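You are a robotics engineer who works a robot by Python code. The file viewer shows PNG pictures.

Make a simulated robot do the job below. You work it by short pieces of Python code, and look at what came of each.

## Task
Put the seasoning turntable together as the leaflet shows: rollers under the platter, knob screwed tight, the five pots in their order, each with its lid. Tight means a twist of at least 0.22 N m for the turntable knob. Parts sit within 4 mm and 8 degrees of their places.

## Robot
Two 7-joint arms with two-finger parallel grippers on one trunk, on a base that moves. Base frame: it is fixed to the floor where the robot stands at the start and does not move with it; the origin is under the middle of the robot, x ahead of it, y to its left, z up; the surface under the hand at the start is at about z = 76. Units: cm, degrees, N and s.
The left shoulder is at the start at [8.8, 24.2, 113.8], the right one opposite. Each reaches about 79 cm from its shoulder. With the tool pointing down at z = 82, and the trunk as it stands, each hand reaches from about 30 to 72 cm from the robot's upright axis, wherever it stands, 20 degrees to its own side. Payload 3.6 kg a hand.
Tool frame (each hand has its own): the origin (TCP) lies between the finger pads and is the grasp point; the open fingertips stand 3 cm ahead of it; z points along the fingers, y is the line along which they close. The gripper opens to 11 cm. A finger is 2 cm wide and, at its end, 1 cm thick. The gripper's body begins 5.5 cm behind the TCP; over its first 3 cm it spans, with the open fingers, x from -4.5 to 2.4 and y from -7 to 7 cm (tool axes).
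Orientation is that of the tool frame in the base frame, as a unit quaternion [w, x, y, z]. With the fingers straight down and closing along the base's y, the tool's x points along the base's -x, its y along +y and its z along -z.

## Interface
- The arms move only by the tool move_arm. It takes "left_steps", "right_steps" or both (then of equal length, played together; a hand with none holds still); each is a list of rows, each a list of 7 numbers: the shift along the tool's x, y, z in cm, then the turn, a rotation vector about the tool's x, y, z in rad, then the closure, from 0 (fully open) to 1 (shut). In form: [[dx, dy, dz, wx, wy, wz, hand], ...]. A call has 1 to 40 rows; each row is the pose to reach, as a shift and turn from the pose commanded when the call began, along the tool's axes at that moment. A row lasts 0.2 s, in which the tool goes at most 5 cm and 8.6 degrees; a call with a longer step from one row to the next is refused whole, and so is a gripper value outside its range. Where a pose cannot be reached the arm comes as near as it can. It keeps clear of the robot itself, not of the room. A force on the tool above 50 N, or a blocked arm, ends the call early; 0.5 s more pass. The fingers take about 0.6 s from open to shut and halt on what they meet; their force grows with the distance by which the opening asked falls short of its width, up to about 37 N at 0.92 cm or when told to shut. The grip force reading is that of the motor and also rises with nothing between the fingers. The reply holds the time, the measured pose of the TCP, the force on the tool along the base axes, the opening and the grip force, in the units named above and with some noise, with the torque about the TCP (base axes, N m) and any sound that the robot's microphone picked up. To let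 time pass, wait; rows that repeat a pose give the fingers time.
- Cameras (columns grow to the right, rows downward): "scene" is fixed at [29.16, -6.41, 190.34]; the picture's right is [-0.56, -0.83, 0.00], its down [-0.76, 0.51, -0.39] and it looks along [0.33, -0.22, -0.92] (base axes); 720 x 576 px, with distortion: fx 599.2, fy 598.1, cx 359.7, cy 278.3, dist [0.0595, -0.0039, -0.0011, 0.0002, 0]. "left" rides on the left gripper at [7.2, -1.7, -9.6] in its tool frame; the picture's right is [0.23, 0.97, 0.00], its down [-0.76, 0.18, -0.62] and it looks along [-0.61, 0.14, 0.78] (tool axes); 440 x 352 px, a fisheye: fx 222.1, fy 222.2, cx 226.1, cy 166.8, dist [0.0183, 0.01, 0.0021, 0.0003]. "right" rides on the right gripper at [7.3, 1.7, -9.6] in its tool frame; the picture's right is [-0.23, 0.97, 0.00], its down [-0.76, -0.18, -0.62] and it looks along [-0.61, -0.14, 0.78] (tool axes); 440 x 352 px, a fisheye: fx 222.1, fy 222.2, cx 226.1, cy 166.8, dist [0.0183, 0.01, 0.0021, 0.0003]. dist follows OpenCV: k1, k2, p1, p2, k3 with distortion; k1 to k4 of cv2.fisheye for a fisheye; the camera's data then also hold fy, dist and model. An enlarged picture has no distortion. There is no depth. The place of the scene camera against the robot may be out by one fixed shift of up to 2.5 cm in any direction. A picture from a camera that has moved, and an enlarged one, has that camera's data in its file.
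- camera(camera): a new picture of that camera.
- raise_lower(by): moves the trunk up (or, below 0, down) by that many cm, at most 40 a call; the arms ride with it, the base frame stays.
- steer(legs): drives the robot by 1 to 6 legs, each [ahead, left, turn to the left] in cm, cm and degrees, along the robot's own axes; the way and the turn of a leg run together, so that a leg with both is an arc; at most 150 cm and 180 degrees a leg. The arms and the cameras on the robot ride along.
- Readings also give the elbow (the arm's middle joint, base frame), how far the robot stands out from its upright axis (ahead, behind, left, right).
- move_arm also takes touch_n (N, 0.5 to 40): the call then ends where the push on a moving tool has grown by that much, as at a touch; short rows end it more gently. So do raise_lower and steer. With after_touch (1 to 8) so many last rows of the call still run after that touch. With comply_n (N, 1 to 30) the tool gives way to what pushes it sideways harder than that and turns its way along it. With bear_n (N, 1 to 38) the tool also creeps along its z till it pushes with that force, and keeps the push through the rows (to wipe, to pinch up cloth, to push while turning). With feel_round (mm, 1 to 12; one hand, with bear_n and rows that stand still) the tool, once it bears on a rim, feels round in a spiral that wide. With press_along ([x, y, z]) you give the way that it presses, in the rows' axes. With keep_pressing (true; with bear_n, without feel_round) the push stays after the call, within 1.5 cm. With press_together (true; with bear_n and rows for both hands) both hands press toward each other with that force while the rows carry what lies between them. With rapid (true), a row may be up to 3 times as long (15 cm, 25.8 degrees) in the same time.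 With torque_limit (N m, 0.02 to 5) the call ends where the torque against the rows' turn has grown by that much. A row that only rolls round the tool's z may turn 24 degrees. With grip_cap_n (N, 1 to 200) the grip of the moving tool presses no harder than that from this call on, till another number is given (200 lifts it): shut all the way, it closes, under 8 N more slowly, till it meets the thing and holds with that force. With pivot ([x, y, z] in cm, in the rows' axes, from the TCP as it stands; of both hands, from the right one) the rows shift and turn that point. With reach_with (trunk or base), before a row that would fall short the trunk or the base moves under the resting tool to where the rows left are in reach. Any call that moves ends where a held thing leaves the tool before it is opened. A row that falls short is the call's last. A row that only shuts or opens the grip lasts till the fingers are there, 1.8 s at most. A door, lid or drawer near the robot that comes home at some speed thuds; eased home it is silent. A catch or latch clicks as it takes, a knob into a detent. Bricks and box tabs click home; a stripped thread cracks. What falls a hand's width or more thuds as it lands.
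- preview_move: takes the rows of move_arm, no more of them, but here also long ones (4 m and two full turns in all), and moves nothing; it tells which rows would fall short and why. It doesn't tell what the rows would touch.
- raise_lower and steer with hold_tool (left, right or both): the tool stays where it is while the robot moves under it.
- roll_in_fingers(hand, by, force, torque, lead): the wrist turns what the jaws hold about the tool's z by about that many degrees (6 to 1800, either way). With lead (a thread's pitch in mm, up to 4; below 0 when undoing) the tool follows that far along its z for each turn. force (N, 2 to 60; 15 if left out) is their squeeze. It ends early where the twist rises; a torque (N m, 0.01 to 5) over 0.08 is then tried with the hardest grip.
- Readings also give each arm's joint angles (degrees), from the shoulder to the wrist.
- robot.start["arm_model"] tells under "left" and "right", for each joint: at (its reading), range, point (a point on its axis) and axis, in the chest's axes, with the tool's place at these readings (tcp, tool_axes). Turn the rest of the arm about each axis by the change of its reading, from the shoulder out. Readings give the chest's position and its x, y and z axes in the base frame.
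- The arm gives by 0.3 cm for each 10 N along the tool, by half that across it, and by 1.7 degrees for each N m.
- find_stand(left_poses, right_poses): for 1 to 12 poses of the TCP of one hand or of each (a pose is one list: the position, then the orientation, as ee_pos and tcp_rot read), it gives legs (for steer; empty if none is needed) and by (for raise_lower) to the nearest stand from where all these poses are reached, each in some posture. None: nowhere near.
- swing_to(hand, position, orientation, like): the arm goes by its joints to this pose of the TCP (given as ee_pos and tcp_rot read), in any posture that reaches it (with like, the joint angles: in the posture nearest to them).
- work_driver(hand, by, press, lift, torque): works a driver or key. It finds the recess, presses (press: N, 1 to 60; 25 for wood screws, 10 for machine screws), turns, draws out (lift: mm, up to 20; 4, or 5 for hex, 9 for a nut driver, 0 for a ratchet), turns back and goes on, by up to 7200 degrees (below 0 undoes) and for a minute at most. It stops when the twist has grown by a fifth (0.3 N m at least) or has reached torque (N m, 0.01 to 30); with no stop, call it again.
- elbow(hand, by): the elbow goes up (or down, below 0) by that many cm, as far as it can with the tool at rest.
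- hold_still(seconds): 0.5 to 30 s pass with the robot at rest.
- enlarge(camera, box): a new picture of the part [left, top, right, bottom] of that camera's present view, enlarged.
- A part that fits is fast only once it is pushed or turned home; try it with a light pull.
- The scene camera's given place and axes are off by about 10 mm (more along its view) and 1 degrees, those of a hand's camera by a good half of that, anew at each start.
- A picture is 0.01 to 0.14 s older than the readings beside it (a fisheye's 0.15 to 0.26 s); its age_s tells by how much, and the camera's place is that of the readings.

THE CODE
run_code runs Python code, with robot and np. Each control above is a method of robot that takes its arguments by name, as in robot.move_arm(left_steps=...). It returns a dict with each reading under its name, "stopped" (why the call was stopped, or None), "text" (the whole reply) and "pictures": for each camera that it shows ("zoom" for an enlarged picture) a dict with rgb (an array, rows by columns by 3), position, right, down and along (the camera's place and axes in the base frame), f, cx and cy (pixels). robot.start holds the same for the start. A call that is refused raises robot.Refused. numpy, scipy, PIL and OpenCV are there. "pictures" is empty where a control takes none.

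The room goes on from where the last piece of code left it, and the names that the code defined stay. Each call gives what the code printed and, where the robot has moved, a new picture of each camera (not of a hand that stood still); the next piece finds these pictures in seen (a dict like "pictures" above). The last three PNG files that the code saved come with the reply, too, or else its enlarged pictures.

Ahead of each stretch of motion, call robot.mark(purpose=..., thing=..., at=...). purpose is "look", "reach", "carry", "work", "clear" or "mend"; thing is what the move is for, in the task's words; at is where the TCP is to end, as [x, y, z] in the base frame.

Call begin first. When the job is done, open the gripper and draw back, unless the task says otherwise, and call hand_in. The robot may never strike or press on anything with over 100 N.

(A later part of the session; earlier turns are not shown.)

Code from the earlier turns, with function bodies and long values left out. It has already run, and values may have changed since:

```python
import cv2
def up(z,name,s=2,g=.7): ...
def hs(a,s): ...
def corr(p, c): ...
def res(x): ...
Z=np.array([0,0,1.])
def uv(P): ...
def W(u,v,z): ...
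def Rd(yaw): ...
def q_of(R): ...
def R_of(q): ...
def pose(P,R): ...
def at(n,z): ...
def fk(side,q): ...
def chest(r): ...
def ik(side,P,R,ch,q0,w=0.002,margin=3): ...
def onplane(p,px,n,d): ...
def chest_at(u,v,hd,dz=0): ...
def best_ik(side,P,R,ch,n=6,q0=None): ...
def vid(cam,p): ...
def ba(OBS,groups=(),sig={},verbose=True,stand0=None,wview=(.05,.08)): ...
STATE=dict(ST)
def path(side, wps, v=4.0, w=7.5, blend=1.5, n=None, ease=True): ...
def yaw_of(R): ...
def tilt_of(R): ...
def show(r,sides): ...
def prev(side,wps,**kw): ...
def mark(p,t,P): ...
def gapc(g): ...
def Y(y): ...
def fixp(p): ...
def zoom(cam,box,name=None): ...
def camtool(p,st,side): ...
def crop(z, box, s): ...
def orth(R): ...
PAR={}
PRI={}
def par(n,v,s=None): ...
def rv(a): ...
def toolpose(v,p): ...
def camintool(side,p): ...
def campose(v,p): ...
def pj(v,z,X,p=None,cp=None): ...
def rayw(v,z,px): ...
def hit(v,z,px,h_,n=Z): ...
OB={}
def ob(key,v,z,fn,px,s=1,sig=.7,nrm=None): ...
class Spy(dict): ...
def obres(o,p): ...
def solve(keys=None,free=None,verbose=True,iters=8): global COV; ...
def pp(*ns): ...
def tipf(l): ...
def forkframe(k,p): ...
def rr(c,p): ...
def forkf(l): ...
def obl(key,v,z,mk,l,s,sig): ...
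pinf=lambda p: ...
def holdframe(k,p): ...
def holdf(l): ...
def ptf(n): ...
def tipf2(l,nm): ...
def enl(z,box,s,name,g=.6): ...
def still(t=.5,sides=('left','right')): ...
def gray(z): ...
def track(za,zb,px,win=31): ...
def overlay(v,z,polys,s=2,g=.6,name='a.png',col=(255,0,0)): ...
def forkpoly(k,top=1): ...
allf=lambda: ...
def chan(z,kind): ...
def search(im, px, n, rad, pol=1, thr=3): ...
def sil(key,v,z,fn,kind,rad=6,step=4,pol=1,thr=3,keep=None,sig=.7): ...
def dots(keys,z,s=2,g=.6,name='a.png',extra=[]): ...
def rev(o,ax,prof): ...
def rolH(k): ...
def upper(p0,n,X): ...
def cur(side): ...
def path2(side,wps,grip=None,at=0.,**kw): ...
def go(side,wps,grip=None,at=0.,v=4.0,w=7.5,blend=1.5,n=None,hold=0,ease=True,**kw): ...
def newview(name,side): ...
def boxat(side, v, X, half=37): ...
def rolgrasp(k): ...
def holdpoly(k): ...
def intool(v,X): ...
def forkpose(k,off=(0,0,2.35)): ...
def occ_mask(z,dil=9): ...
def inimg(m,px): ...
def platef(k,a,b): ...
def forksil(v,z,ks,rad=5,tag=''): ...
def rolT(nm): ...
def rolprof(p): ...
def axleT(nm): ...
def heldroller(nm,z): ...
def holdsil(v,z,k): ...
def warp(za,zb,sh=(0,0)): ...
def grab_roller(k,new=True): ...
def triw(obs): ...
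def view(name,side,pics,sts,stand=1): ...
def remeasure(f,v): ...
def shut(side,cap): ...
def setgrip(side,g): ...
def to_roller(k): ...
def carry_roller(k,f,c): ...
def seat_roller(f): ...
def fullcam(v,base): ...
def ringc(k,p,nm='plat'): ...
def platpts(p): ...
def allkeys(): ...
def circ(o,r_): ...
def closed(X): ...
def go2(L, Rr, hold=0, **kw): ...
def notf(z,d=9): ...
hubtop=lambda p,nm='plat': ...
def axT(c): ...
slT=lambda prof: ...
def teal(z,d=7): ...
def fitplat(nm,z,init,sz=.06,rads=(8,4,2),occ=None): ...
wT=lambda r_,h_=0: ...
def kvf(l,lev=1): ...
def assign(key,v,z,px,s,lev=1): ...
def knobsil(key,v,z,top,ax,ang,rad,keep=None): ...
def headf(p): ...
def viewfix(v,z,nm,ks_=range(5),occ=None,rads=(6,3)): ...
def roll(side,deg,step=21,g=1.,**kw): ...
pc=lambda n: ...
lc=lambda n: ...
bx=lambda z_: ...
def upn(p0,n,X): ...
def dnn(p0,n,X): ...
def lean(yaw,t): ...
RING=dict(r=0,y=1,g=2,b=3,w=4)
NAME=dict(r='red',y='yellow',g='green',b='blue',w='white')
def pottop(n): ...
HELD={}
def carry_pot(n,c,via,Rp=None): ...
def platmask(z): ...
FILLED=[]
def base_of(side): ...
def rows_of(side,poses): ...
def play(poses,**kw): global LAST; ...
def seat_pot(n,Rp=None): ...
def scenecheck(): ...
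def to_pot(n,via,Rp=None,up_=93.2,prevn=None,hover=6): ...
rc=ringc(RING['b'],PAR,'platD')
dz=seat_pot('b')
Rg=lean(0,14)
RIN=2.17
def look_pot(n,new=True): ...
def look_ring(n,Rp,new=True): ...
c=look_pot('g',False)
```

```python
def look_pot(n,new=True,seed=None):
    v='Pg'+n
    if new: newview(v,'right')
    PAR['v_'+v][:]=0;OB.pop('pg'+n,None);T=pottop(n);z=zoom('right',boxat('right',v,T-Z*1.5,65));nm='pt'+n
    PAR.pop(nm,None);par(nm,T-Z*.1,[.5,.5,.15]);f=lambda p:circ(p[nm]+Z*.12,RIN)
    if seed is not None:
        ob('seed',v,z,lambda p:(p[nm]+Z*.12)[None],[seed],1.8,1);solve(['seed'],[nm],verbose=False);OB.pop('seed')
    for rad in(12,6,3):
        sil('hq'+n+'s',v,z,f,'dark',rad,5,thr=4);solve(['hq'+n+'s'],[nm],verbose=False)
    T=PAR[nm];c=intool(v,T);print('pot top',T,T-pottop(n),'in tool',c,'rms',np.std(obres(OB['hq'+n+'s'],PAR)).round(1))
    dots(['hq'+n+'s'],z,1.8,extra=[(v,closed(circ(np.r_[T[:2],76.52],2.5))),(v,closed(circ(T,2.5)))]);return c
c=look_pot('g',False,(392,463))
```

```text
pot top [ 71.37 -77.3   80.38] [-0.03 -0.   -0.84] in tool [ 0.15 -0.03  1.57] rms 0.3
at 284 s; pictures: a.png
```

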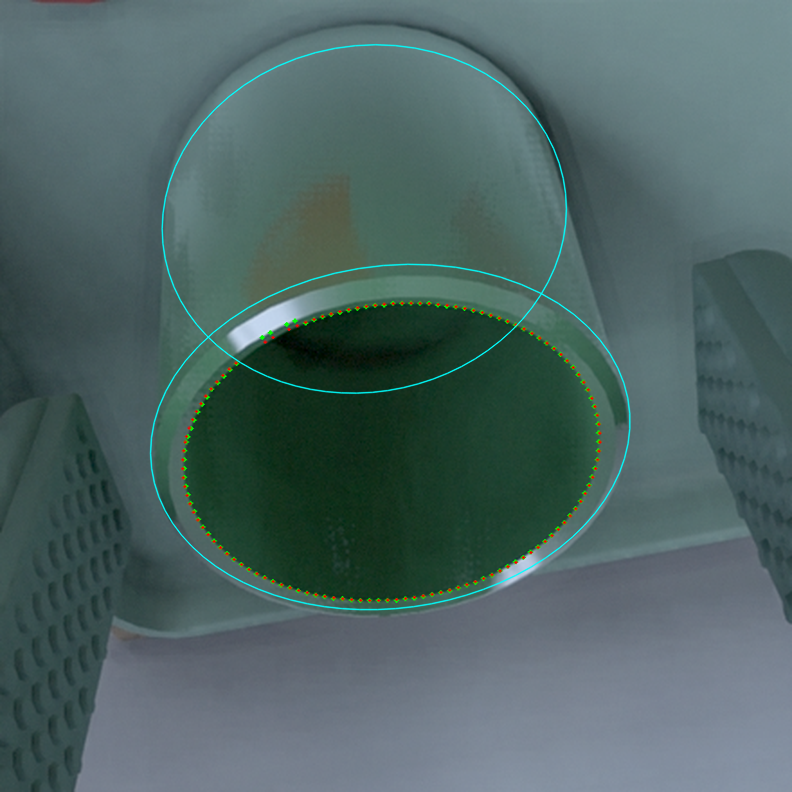

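```python
import inspect
print(cur('right'))
print([k for k in PAR.keys()])
```

```text
(array([ 71.15, -77.21,  81.94]), array([[-0.94,  0.25,  0.23],
       [ 0.24,  0.97, -0.06],
       [-0.24,  0.  , -0.97]]))
['scene', 'left', 'right', 'stand0', 'v_L0', 'v_R0', 'v_L1', 'v_R1', 'tip', 'disc', 'fk', 'pin', 'hold', 'grid', 'pot_b', 'pot_w', 'pot_g', 'pot_r', 'pot_y', 'lid_b', 'lid_r', 'lid_y', 'lid_w', 'lid_g', 'potz', 'lidz', 'sleeve', 'washer', 'knob', 'tip44', 'v_L2', 'v_R2', 'rsh', 'rax0', 'rax1', 'rax2', 'rax3', 'rax4', 'rax5', 'v_L3', 'v_E1', 'axl', 'hE', 'v_E2', 'v_G2', 'v_B1', 'hB', 'v_B2', 'v_G1', 'v_F1', 'hF', 'v_F2', 'v_F3', 'v_G4', 'v_C1', 'hC', 'v_C2', 'v_G0', 'v_A1', 'hA', 'v_G3', 'v_D1', 'hD', 'plat', 'psh', 'v_P1', 'v_Sl1', 'wsh', 'ssh', 'ring', 'v_Sl2', 'v_Sp1', 'hsl', 'v_P2', 'v_W1', 'v_P3', 'platA', 'v_P4', 'platB', 'v_W2', 'v_Lp', 'platC', 'v_W3', 'hw', 'v_K1', 'kv', 'kb', 'v_K2', 'v_K3', 'hk', 'v_K5', 'v_Lq', 'wq', 'gapk', 'potr', 'lidr', 'lidh', 'v_K7', 'v_Pgw', 'v_Prw', 'hpw', 'v_Pgb', 'v_Prb', 'hpb', 'v_Pgg', 'platD', 'ptg']
at 284 s; pictures: none, as the robot has not moved
```

```python
print(RIN,PAR['potr'],PAR['potz'],PAR['lidr'],PAR['lidh'],PAR['lidz'],PAR['psh'],HELD)
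v='Pgg'
z=zoom('right',[135,45,335,245])
up(z,'a.png',1.6,.7)
z2=zoom('right',[0,0,440,352])
up(z2,'b.png',1.5,.7)
```

```text
2.17 [2.5] [81.23] [2.55] [1.8] [78.89] [ 7.8   0.83  1.75  1.99  1.06 11.49] {'w': (array([ 0.05, -0.02,  0.82]), array([ 0.05, -0.02,  5.65])), 'b': (array([-0.15, -0.02,  0.8 ]), array([-0.17, -0.02,  5.62]))}
at 284 s; pictures: a.png, b.png
```

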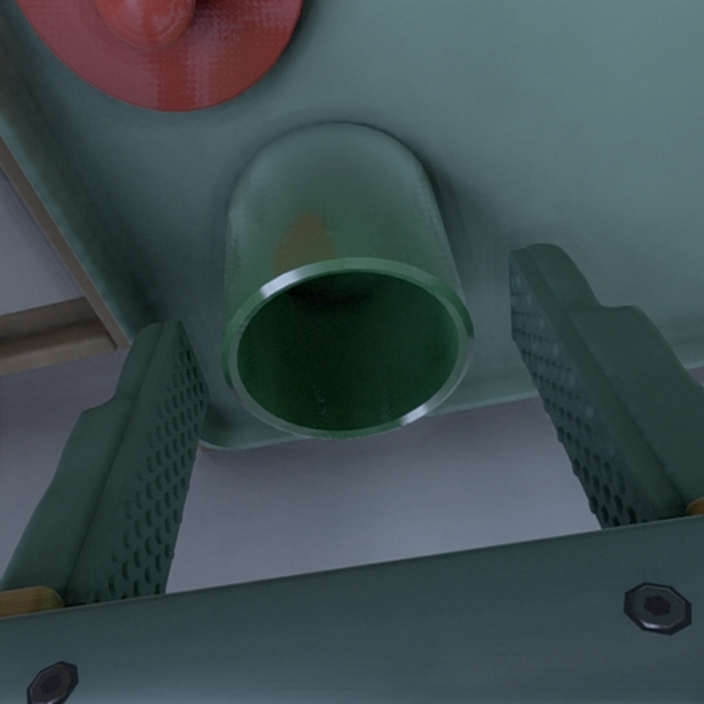

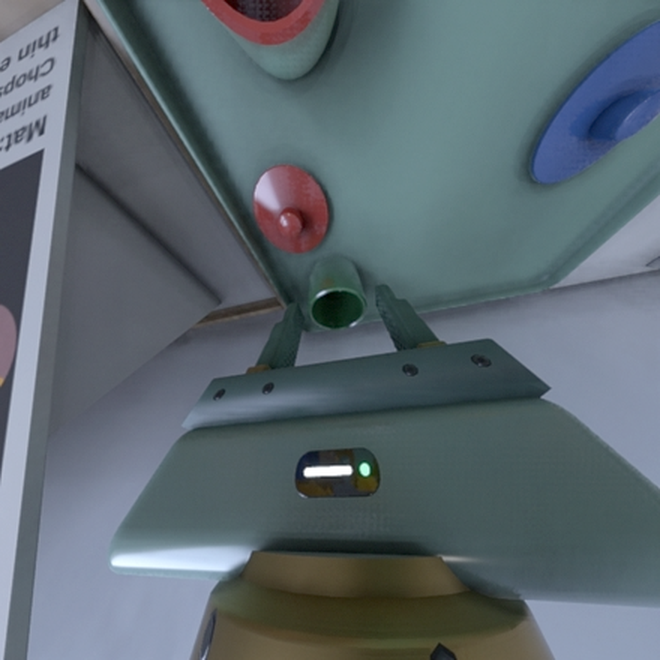

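```python
v='Pgg';z=zoom('right',boxat('right',v,pottop('g')-Z*1.5,50))
up(z,'a.png',2.2,.55)
print(z['rgb'].shape, PAR['v_Pgg'])
overlay(v,z,[closed(circ(pottop('g'),2.5)),closed(circ(np.r_[pottop('g')[:2],76.4],2.5))],2.2,.55,name='b.png')
print(pottop('g'),PAR['ptg'])
```

```text
(440, 440, 3) [0. 0. 0. 0. 0. 0.]
[ 71.4  -77.3   81.23] [ 71.37 -77.3   80.38]
at 284 s; pictures: a.png, b.png
```

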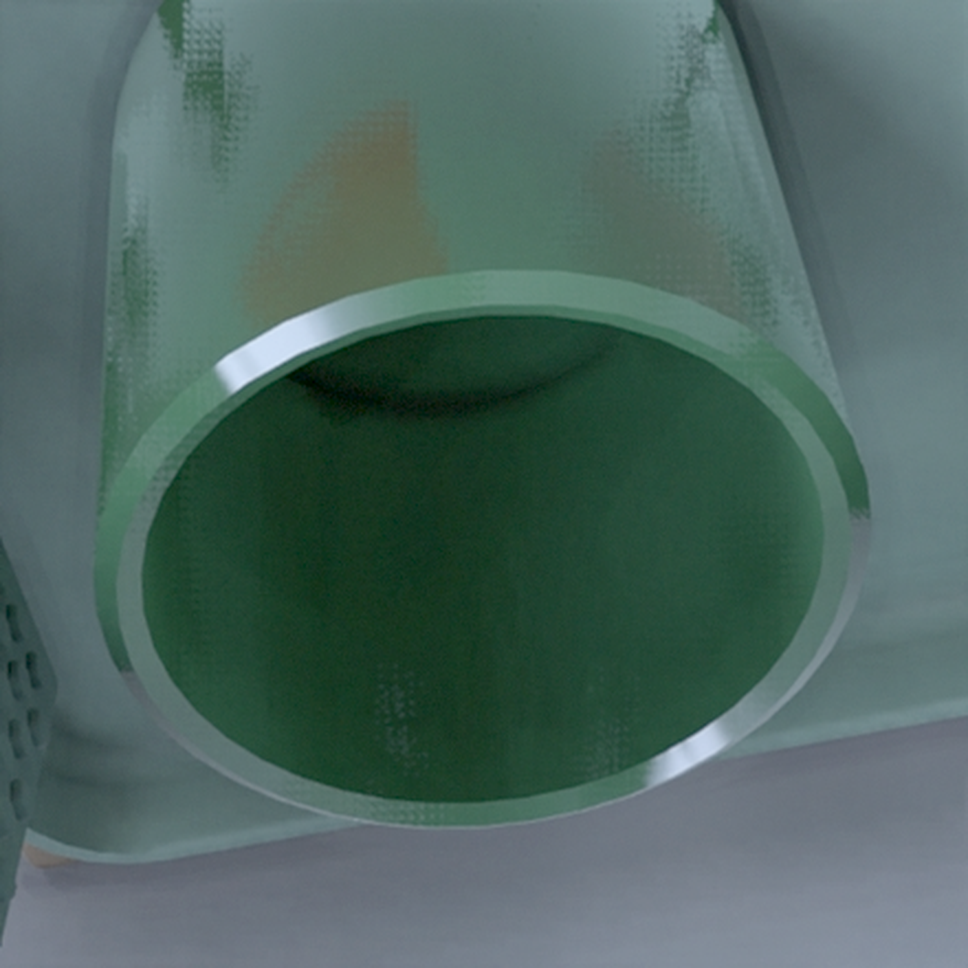

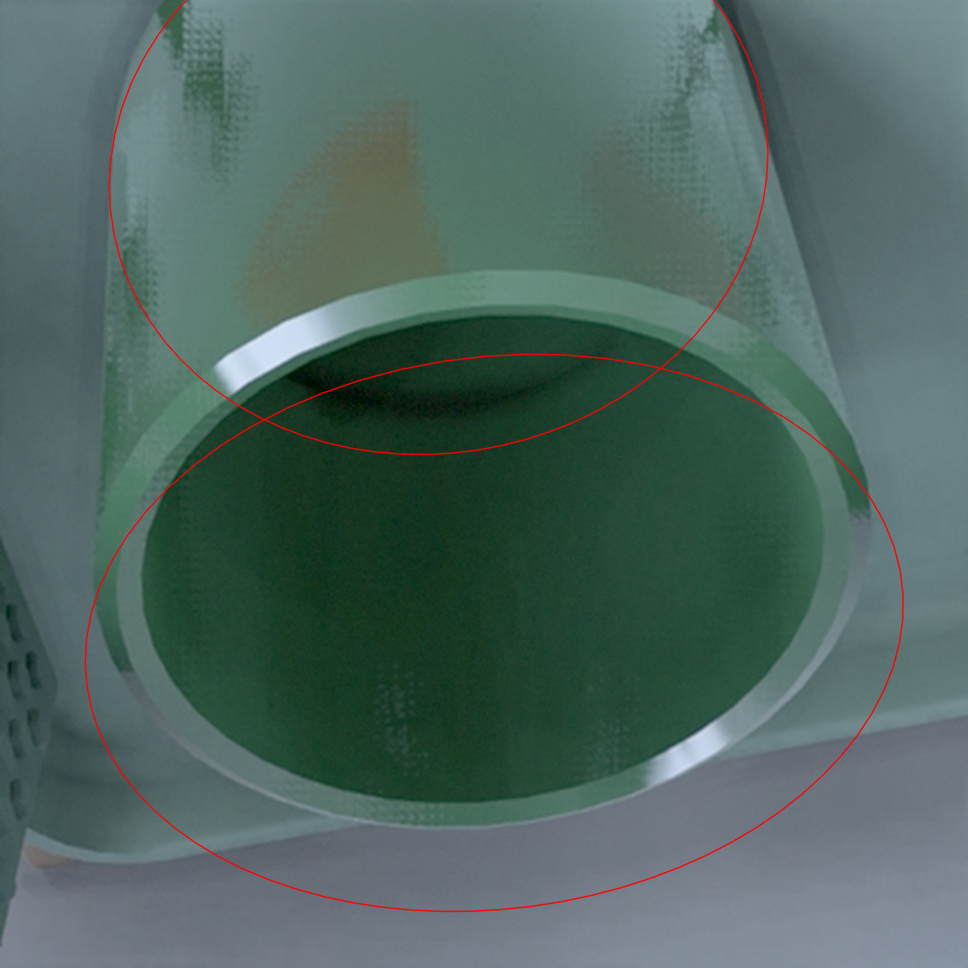

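```python
v='Pgg';z=zoom('right',boxat('right',v,pottop('g')-Z*2.8,60))
T=PAR['ptg']
overlay(v,z,[closed(circ(T-Z*.05,2.5)),closed(circ(np.r_[T[:2],76.4],2.5))],2.2,.55,name='b.png')
up(z,'a.png',2.2,.55)
print(cur('right')[0],toolpose(v,PAR)[0], STATE['text'] if 'text' in STATE else '')
```

```text
[ 71.15 -77.21  81.94] [ 71.15 -77.21  81.94] time_s: 283.7
left_ee_pos: [60.28, 9.12, 97.07]
left_tcp_rot: [0.002, 0.125, 0.992, 0.0]
left_contact_force: [0.4, 0.1, 0.3]
left_moment: [-0.05, -0.01, 0.02]
left_finger_gap: 5.98
left_grip_force: 0.1
left_joint angles: [139.4, 87.6, -122.3, 139.4, -122.0, 113.3, -165.8]
left_elbow: [45.57, 34.13, 114.65]
right_ee_pos: [71.1, -77.28, 81.9]
right_tcp_rot: [0.119, 0.126, 0.985, -0.014]
right_contact_force: [-0.3, -0.8, 0.1]
right_moment: [0.02, 0.03, 0.01]
right_finger_gap: 6.76
right_grip_force: 0.0
right_joint angles: [96.1, 43.4, -112.6, 45.6, 123.9, -64.5, 17.7]
right_elbow: [41.31, -66.85, 110.19]
right joints allow a turn about the tool's z of: [160.0, -190.0]
trunk travel left (down, up): [-25.2, 51.1]
robot x, y, heading: [19.55, -16.16, -14.4]
stands out: [68.0, 32.1, 61.9, 52.3]
chest position: [26.44, -17.82, 113.73]
chest axes: [[0.9505, -0.2414, -0.1957], [0.2462, 0.9692, 0.0], [0.1897, -0.0482, 0.9807]]
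at 284 s; pictures: b.png, a.png
```

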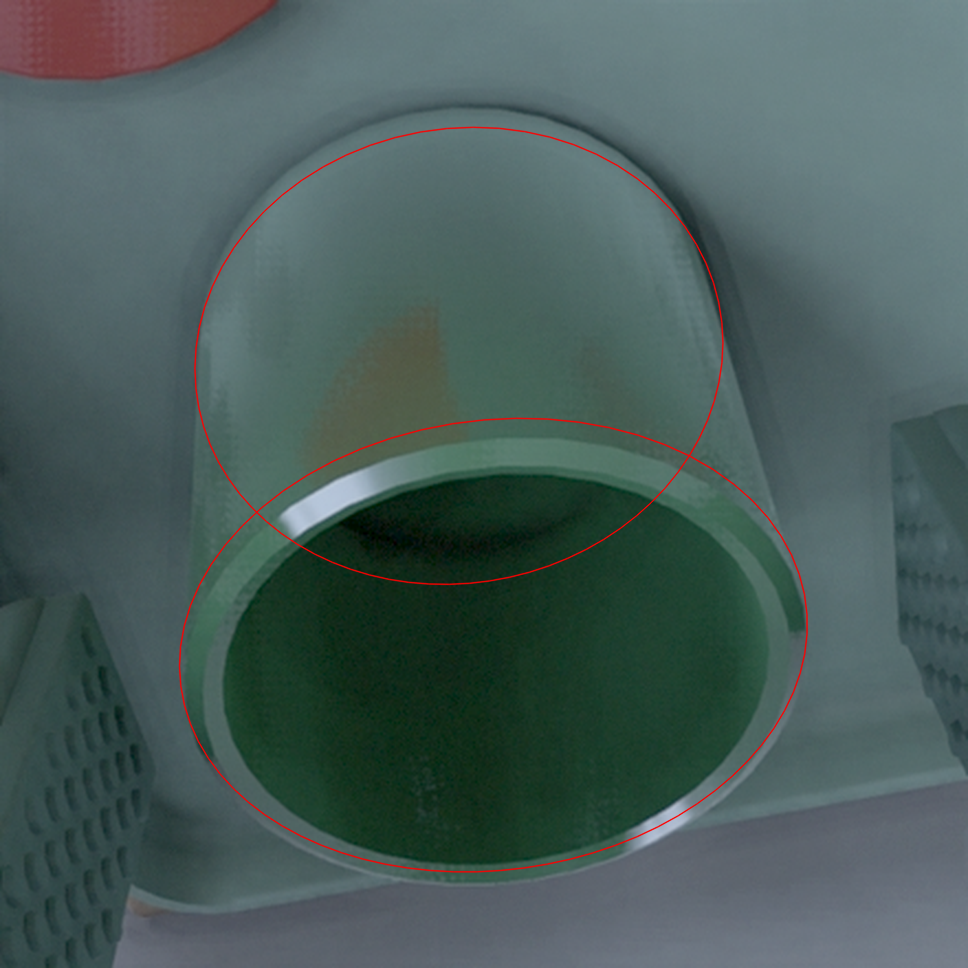

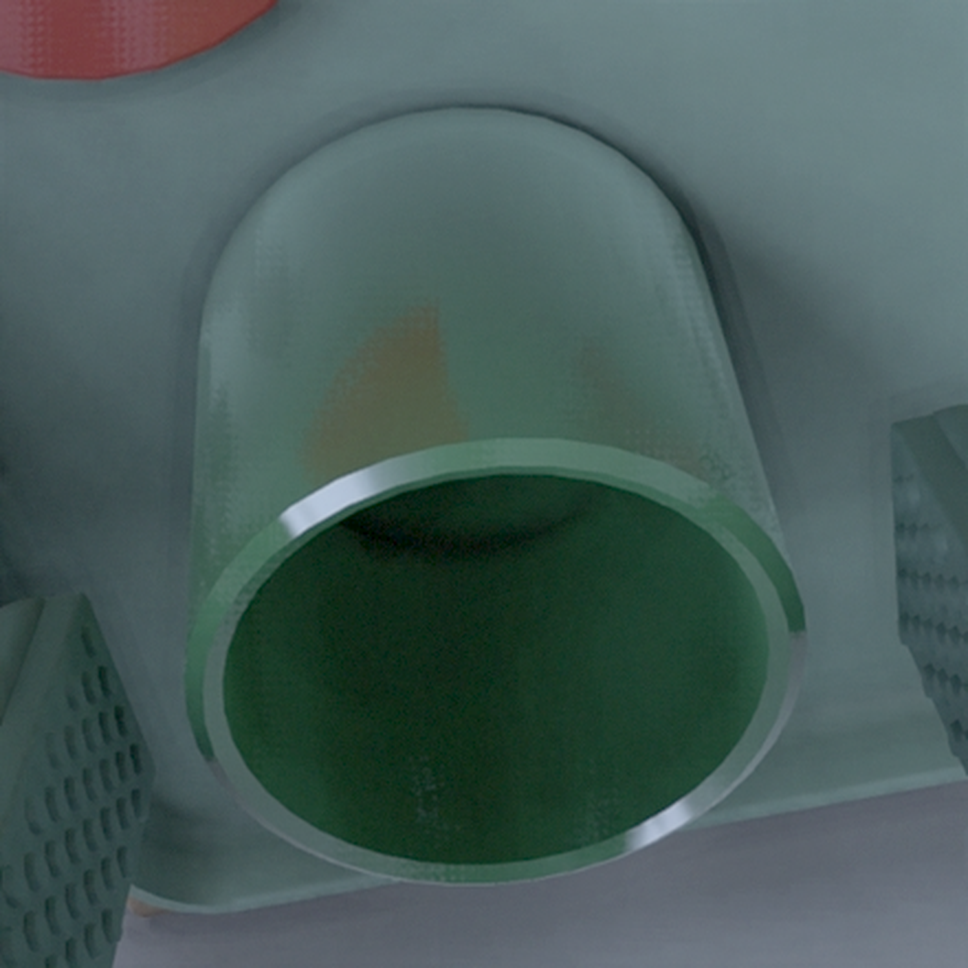

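```python
v='Pgg';L=np.r_[PAR['lid_r'],77.1]
z=zoom('right',boxat('right',v,L,60))
overlay(v,z,[closed(lc('r')(PAR)),closed(circ(np.r_[PAR['lid_r'],PAR['lidz'][0]],.7))],2,.55,name='a.png')
zs=zoom('scene',[400,40,680,320]);
pp_=[pj('S',zs,pottop(n)[None]) for n in 'ryg'];print(pp_)
overlay('S',zs,[closed(circ(pottop(n),2.5)) for n in 'ryg']+[closed(lc(n)(PAR)) for n in 'wbgyr'],1.6,.7,name='b.png')
print([k for k in OB if 'pot' in k or k.startswith('pg') or k.startswith('hp') or k.startswith('hq') or k.startswith('pt')])
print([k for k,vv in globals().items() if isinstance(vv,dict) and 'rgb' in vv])
```

```text
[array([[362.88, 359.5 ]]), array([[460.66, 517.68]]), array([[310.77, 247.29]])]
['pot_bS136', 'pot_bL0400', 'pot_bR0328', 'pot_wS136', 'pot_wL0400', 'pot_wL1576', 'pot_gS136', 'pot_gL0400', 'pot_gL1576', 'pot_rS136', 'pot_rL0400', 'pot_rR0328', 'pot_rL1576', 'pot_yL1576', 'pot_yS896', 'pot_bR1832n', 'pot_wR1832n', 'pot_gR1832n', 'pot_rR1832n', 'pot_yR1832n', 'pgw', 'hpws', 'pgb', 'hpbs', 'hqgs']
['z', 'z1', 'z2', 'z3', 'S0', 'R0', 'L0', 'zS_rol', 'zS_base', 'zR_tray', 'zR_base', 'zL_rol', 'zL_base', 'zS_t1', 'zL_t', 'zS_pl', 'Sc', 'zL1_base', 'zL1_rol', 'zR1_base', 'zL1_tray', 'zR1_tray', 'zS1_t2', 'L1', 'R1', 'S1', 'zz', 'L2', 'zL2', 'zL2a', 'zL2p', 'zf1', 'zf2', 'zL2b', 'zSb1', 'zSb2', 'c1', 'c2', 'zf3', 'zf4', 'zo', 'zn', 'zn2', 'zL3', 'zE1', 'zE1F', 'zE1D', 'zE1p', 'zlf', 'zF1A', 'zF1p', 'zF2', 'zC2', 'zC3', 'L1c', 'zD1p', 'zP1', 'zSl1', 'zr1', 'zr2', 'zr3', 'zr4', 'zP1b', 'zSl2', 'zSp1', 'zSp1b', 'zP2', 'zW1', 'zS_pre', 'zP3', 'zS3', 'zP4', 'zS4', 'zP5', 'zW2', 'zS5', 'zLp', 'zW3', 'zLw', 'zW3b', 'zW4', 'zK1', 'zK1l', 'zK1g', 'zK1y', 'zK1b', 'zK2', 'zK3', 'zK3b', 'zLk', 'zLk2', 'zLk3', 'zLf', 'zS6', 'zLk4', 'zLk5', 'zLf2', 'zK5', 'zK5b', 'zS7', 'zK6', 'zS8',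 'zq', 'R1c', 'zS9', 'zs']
at 284 s; pictures: a.png, b.png
```

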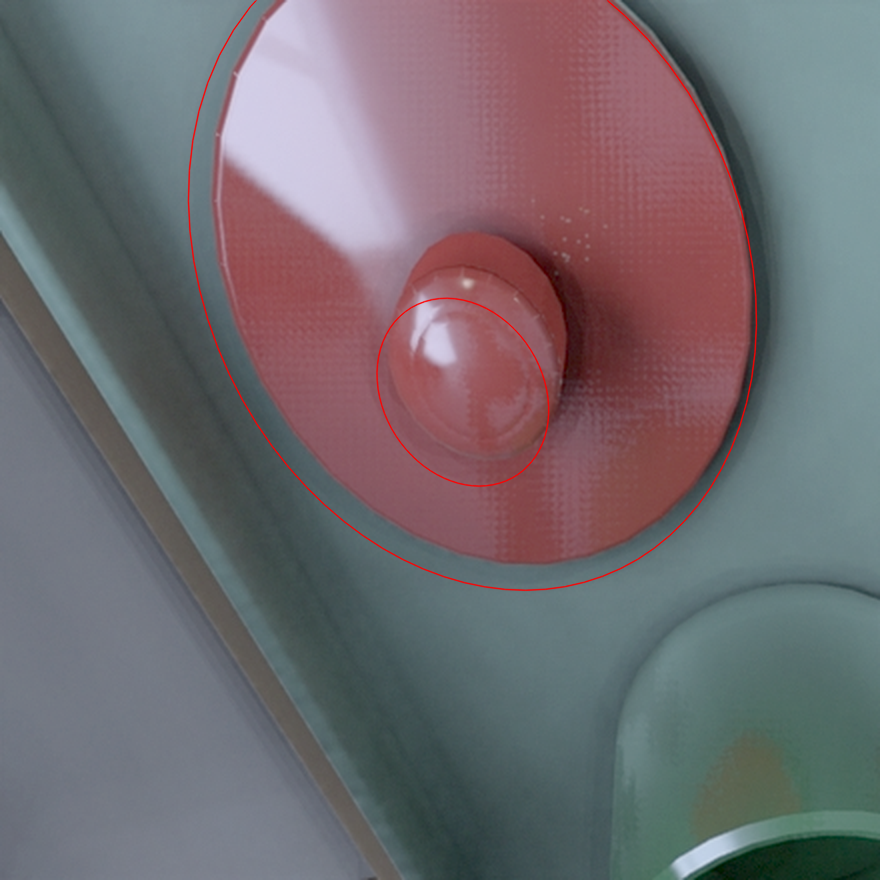

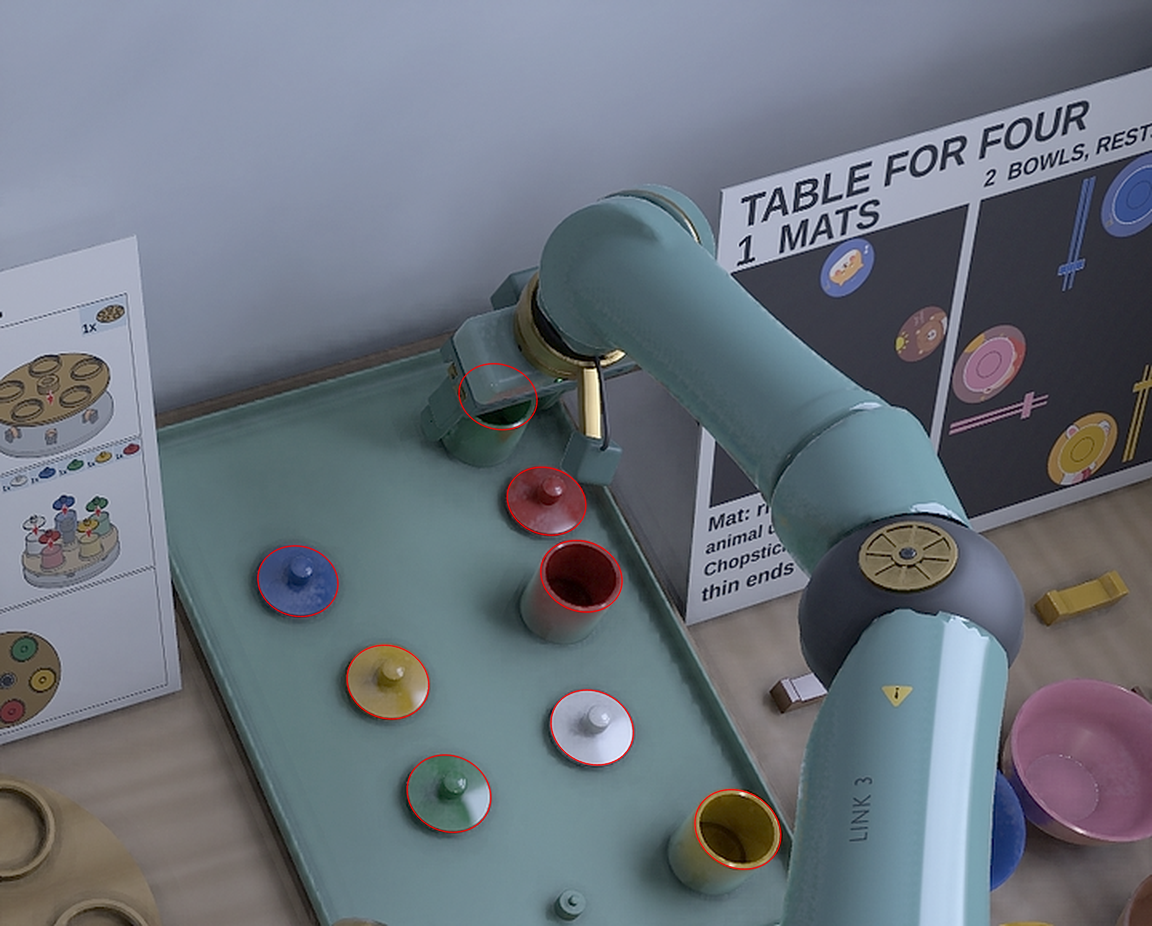

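```python
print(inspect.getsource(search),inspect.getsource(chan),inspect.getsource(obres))
v='Pgg';z=zoom('right',boxat('right',v,pottop('g')-Z*2.8,60));zPgg=z
for k in ['gq','gh']:PAR.pop(k,None);PRI.pop(k,None)
par('gq',PAR['ptg']+np.array([.1,0,-.15]));par('gh',[4.4,2.17,.15],[1,.2,.1])
fo=lambda p:circ(p['gq'],2.5);fi=lambda p:circ(p['gq']+Z*p['gh'][2],p['gh'][1]);fb=lambda p:circ(p['gq']-Z*p['gh'][0],2.5)
for rad in(5,3,2):
    sil('gqo',v,z,fo,'gray',rad,4,pol=0,thr=1.5,keep=lambda p0,n,X:n[:,1]<.45)
    sil('gqi',v,z,fi,'dark',rad,4,thr=3,keep=lambda p0,n,X:n[:,1]>-.3)
    sil('gqb',v,z,fb,'gray',rad+2,4,pol=1,thr=1.5,keep=lambda p0,n,X:n[:,1]<-.3)
    solve(['gqo','gqi','gqb'],['gq','gh'])
    print(PAR['gq'],PAR['gh'],intool(v,PAR['gq']))
dots(['gqo','gqi','gqb'],z,2.2,extra=[])
```

```text
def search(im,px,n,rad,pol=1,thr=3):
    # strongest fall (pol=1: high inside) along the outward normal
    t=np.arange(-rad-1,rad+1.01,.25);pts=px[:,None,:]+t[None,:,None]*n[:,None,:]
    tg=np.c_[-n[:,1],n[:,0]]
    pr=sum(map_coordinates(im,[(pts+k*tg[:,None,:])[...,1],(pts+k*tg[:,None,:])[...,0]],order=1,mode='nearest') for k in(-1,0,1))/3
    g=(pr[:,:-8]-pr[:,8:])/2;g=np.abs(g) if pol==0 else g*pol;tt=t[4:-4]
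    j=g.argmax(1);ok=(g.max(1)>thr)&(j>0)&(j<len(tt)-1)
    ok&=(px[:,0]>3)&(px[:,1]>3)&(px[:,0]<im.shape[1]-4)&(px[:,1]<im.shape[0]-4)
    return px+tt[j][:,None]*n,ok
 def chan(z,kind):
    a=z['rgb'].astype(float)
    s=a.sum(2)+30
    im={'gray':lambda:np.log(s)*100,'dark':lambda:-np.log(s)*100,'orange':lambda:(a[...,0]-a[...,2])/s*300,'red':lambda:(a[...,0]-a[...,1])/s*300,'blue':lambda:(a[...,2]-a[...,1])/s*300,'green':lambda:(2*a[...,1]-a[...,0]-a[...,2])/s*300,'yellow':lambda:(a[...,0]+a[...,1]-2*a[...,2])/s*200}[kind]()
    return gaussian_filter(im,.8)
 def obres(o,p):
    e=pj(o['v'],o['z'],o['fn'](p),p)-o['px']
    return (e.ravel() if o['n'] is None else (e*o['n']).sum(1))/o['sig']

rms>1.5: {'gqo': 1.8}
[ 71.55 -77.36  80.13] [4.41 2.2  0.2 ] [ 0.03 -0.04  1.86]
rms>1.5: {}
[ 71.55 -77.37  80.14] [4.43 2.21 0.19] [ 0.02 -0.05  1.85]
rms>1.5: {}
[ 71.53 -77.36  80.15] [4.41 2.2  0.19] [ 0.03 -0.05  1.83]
at 284 s; pictures: a.png
```

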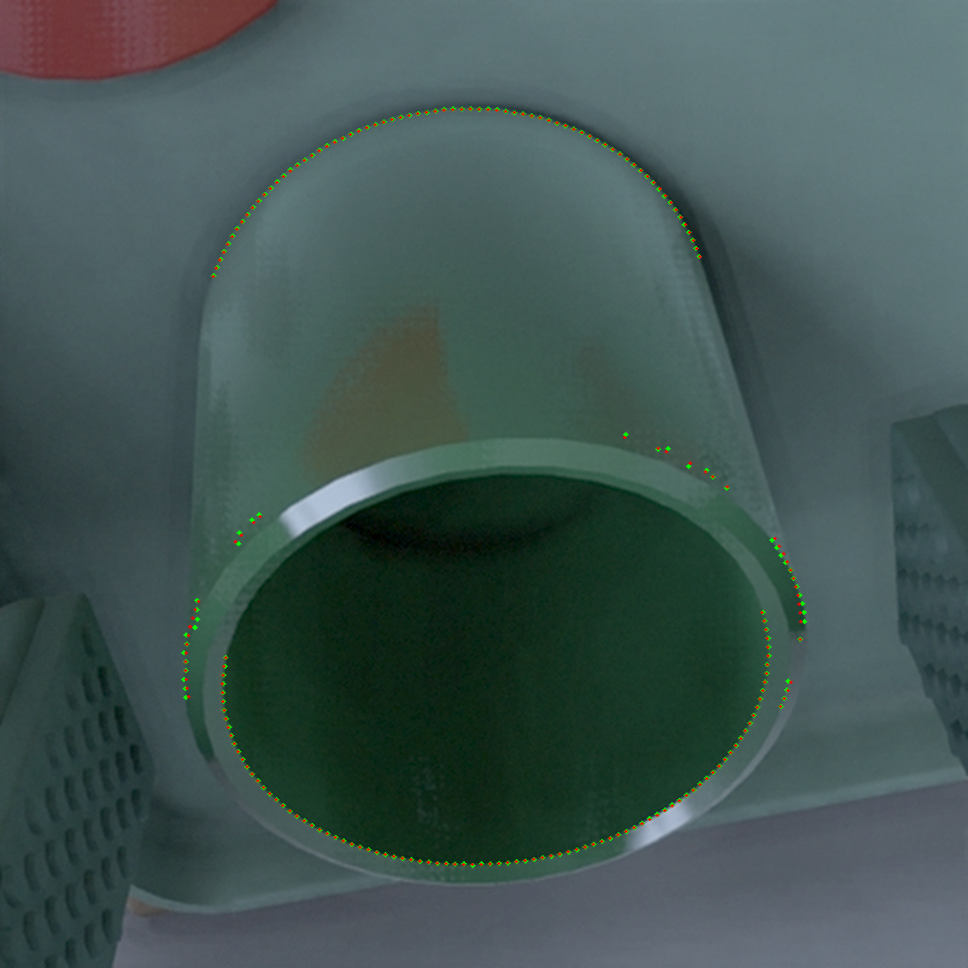

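```python
mark('reach','green pot',cur('right')[0])
r=shut('right',15);print(r['right_finger_gap'],r['right_grip_force'])
p=newview('Pgg','right');print(p.get('age_s'))
v='Pgg';z=zoom('right',boxat('right',v,pottop('g')-Z*2.2,62));zPgg=z
overlay(v,z,[closed(circ(pottop('g')-Z*.12,2.5)),closed(circ(np.r_[pottop('g')[:2],76.52],2.5))],2.2,.55,name='a.png')
```

```text
right t 285.2 P [ 71.15 -77.21  81.94] uv [ 88.32 -56.79] yaw 0.1 tilt 13.8 F [0.4, 1.0, 0.2] M [0.0, 0.01, 0.02] gap 4.96 grip 13.9 q [96.1, 43.5, -112.5, 45.8, 123.5, -64.2, 17.9]
  >> None ["right joints allow a turn about the tool's z of: [160.0, -190.0]"]
4.96 13.9
0.201
at 285 s; pictures: scene, right, a.png
```

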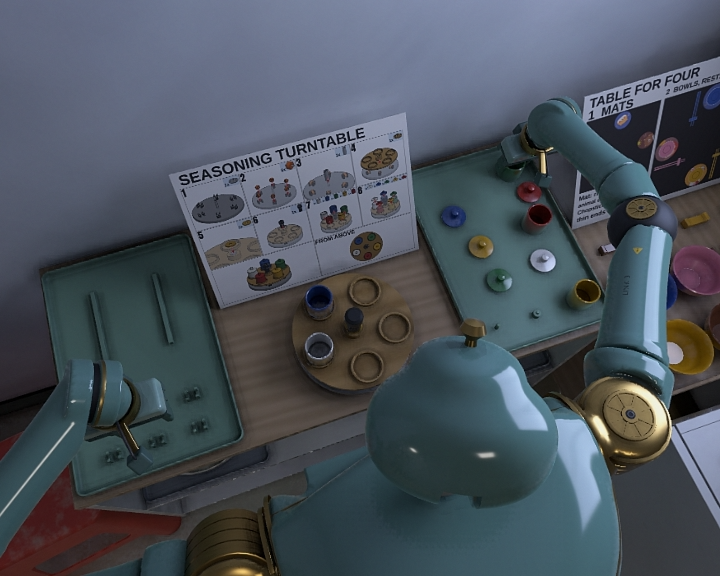

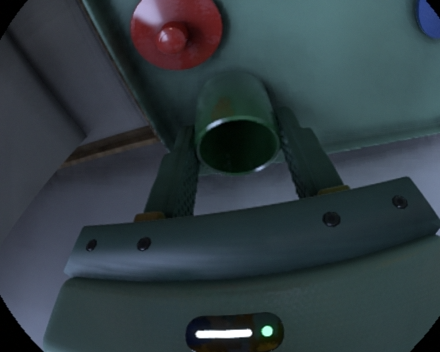

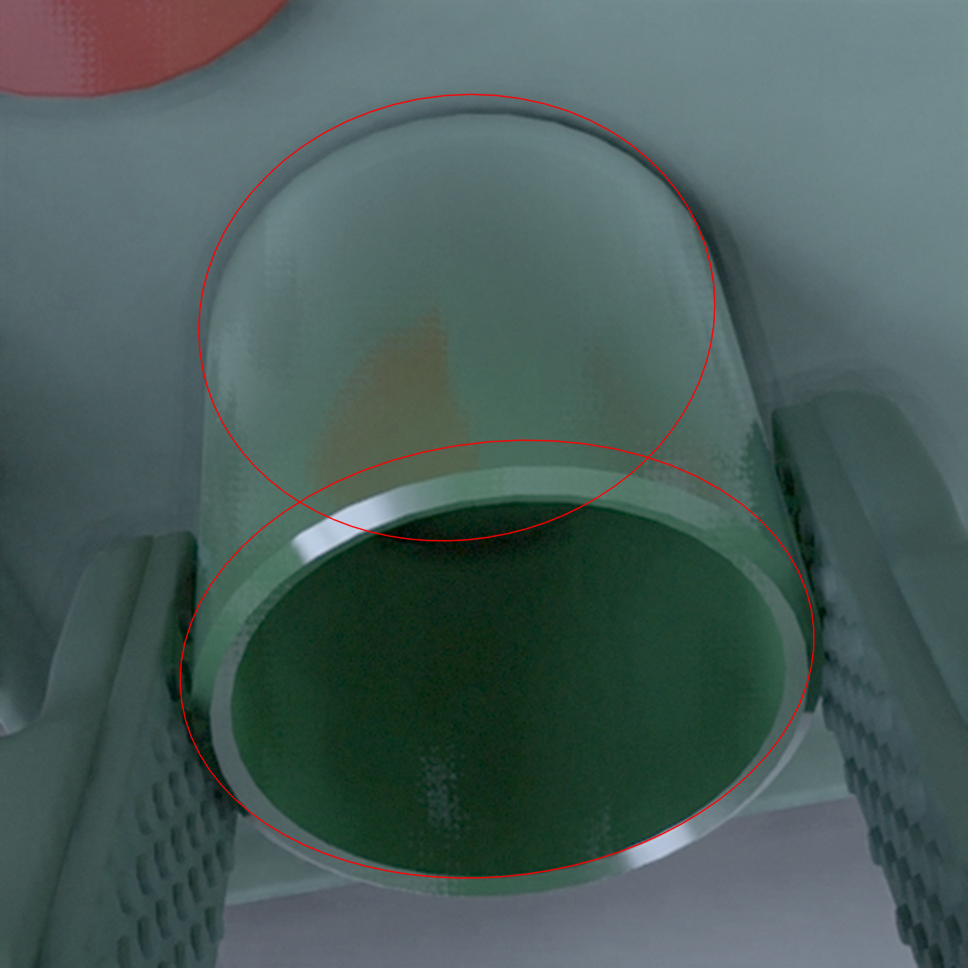

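```python
PAR['gq'][:]=pottop('g')+np.array([.2,0,-.15]);PAR['gh'][:]=[4.55,2.2,.15]
PRI['gh']=(np.array([4.55,2.2,.15]),np.array([.2,.02,.05]))
for rad in(7,3,2):
    sil('gqi',v,z,fi,'dark',rad,4,thr=3,keep=lambda p0,n,X:n[:,1]>-.3)
    sil('gqb',v,z,fb,'gray',rad+1,4,pol=1,thr=1.5,keep=lambda p0,n,X:n[:,1]<-.3)
    ob('gqo',v,z,lambda p:fo(p)[np.argmin(pj(v,z,fo(PAR))[:,1])][None],[(530,466)],2.2,.5,np.array([[0,-1.]]))
    solve(['gqo','gqi','gqb'],['gq','gh'])
    print(PAR['gq'],PAR['gh'],intool(v,PAR['gq']))
dots(['gqi','gqb'],z,2.2,extra=[(v,closed(fo(PAR))),(v,closed(fi(PAR)))])
```

```text
rms>1.5: {}
[ 71.58 -77.29  81.18] [4.63 2.2  0.02] [-0.13  0.    0.87]
rms>1.5: {}
[ 71.58 -77.29  81.18] [4.63 2.2  0.02] [-0.13  0.    0.87]
rms>1.5: {}
[ 71.58 -77.29  81.18] [4.63 2.2  0.02] [-0.13  0.    0.87]
at 285 s; pictures: a.png
```

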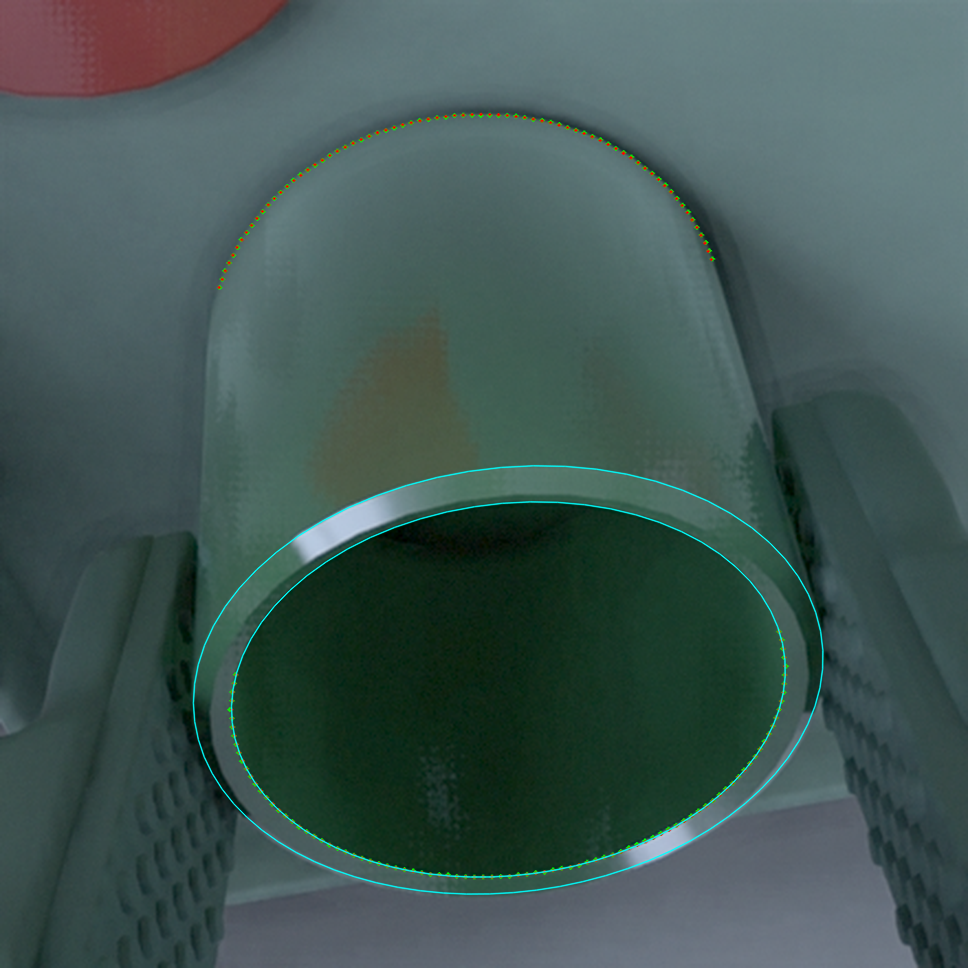

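```python
RIN=2.2;PAR['pot_g'][:]=PAR['gq'][:2]
def carry_pot(n,T,via,Rp=None):
    # T: point 0.12 under the inner rim, fitted in view 'Pg'+n with the pot already gripped
    Rp=Y(0) if Rp is None else Rp
    P0,R0_=cur('right');b=intool('Pg'+n,np.r_[T[:2],76.4]);t=intool('Pg'+n,T);b[1]=0;t[1]=0
    HELD[n]=(t,b);rc=ringc(RING[n],PAR,'platD');Ph=rc+Z*.8-Rp@b
    wp=[(P0+Z*3,R0_)]+[(a,Rp) for a in via]+[(Ph+Z*3.5,Rp),(Ph,Rp)]
    t_=robot.preview_move(right_steps=rows_of('right',path2('right',wp)))['text'];assert 'every row' in t_,t_
    mark('carry',NAME[n]+' pot',Ph-Z*1.65)
    go('right',wp,v=3.6,blend=1.,hold=2)
    look_ring(n,Rp)
carry_pot('g',PAR['gq']-Z*.12,[W(82,-54,90),W(73,-38,91),W(70.6,-22,92)],Rg)
```

```text
right t 289.0 P [ 63.74 -34.03  87.9 ] uv [ 70.26 -16.86] yaw -0.0 tilt 14.0 F [0.4, 0.6, -1.3] M [0.01, -0.03, -0.01] gap 4.96 grip 13.9 q [115.9, 18.8, -120.1, 111.5, 99.0, -73.0, 116.0]
  >> None ["right joints allow a turn about the tool's z of: [60.0, -290.0]"]
Prg [-0.05 -0.    0.01 -0.01  0.01  0.04] [0.1, 0.3, 0.2]
held [-0.08 -0.02  0.97] ring - bottom (uvz) [-0.12  0.06 -0.74] rms 0.3
at 289 s; pictures: scene, right, b.png
```

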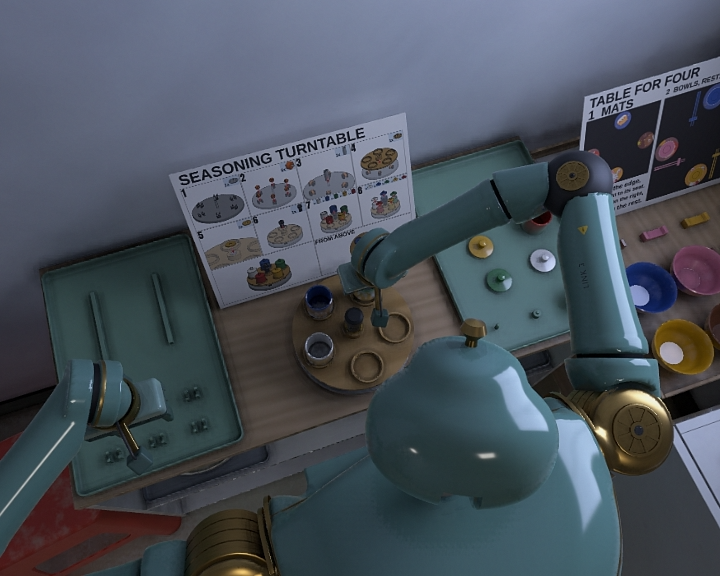

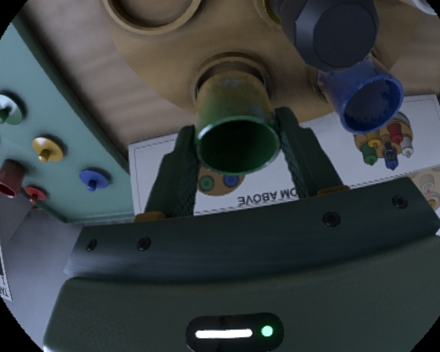

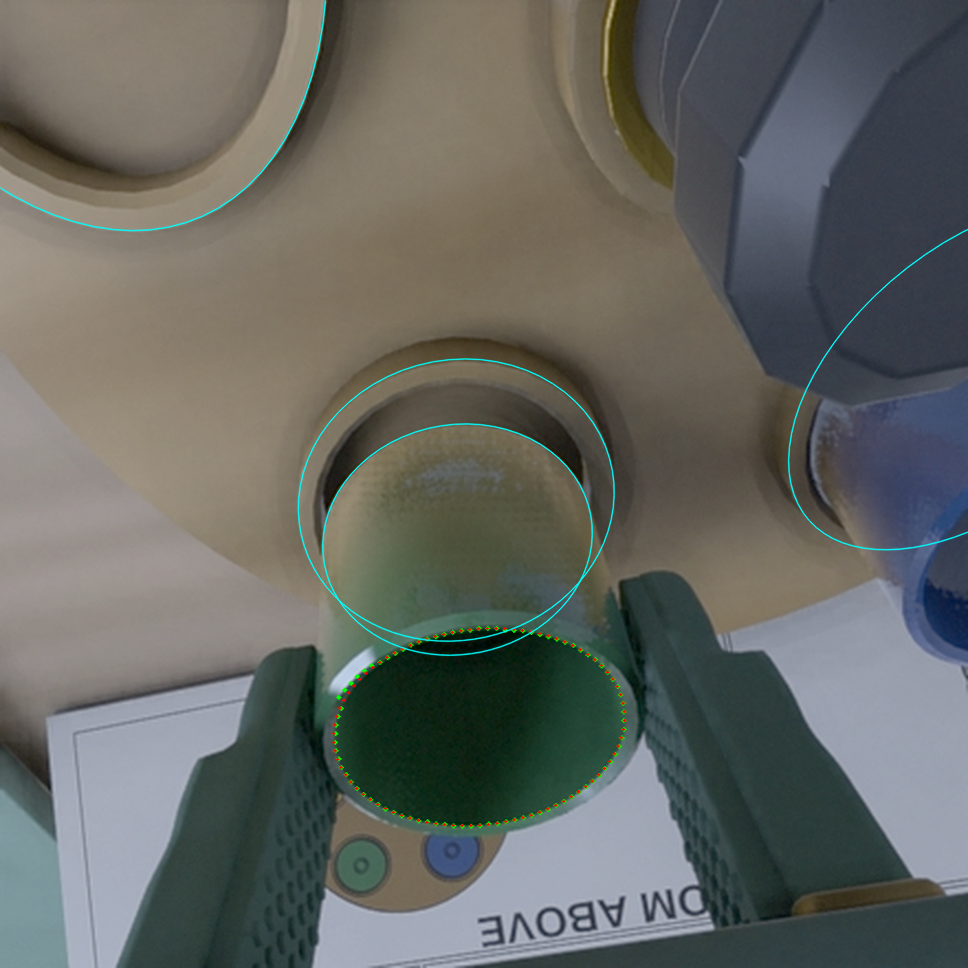

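```python
dz=seat_pot('g',Rg)
```

```text
right t 291.1 P [ 63.64 -33.91  86.31] uv [ 70.13 -16.77] yaw -0.0 tilt 14.0 F [0.3, 0.3, 0.0] M [0.04, -0.04, -0.01] gap 4.96 grip 13.8 q [113.8, 18.3, -120.9, 110.8, 96.5, -72.2, 116.8]
  >> stopped in row 7 (right hand): the force on the tool changed by as much as was asked; the commanded pose now lies on the row's line, as far along as the tool got ["right joints allow a turn about the tool's z of: [50.0, -290.0]", "stopped in row 7 (right hand): the force on the tool changed by as much as was asked; the commanded pose now lies on the row's line, as far along as the tool got"]
dz -0.06
at 291 s; pictures: scene, right, c.png
```

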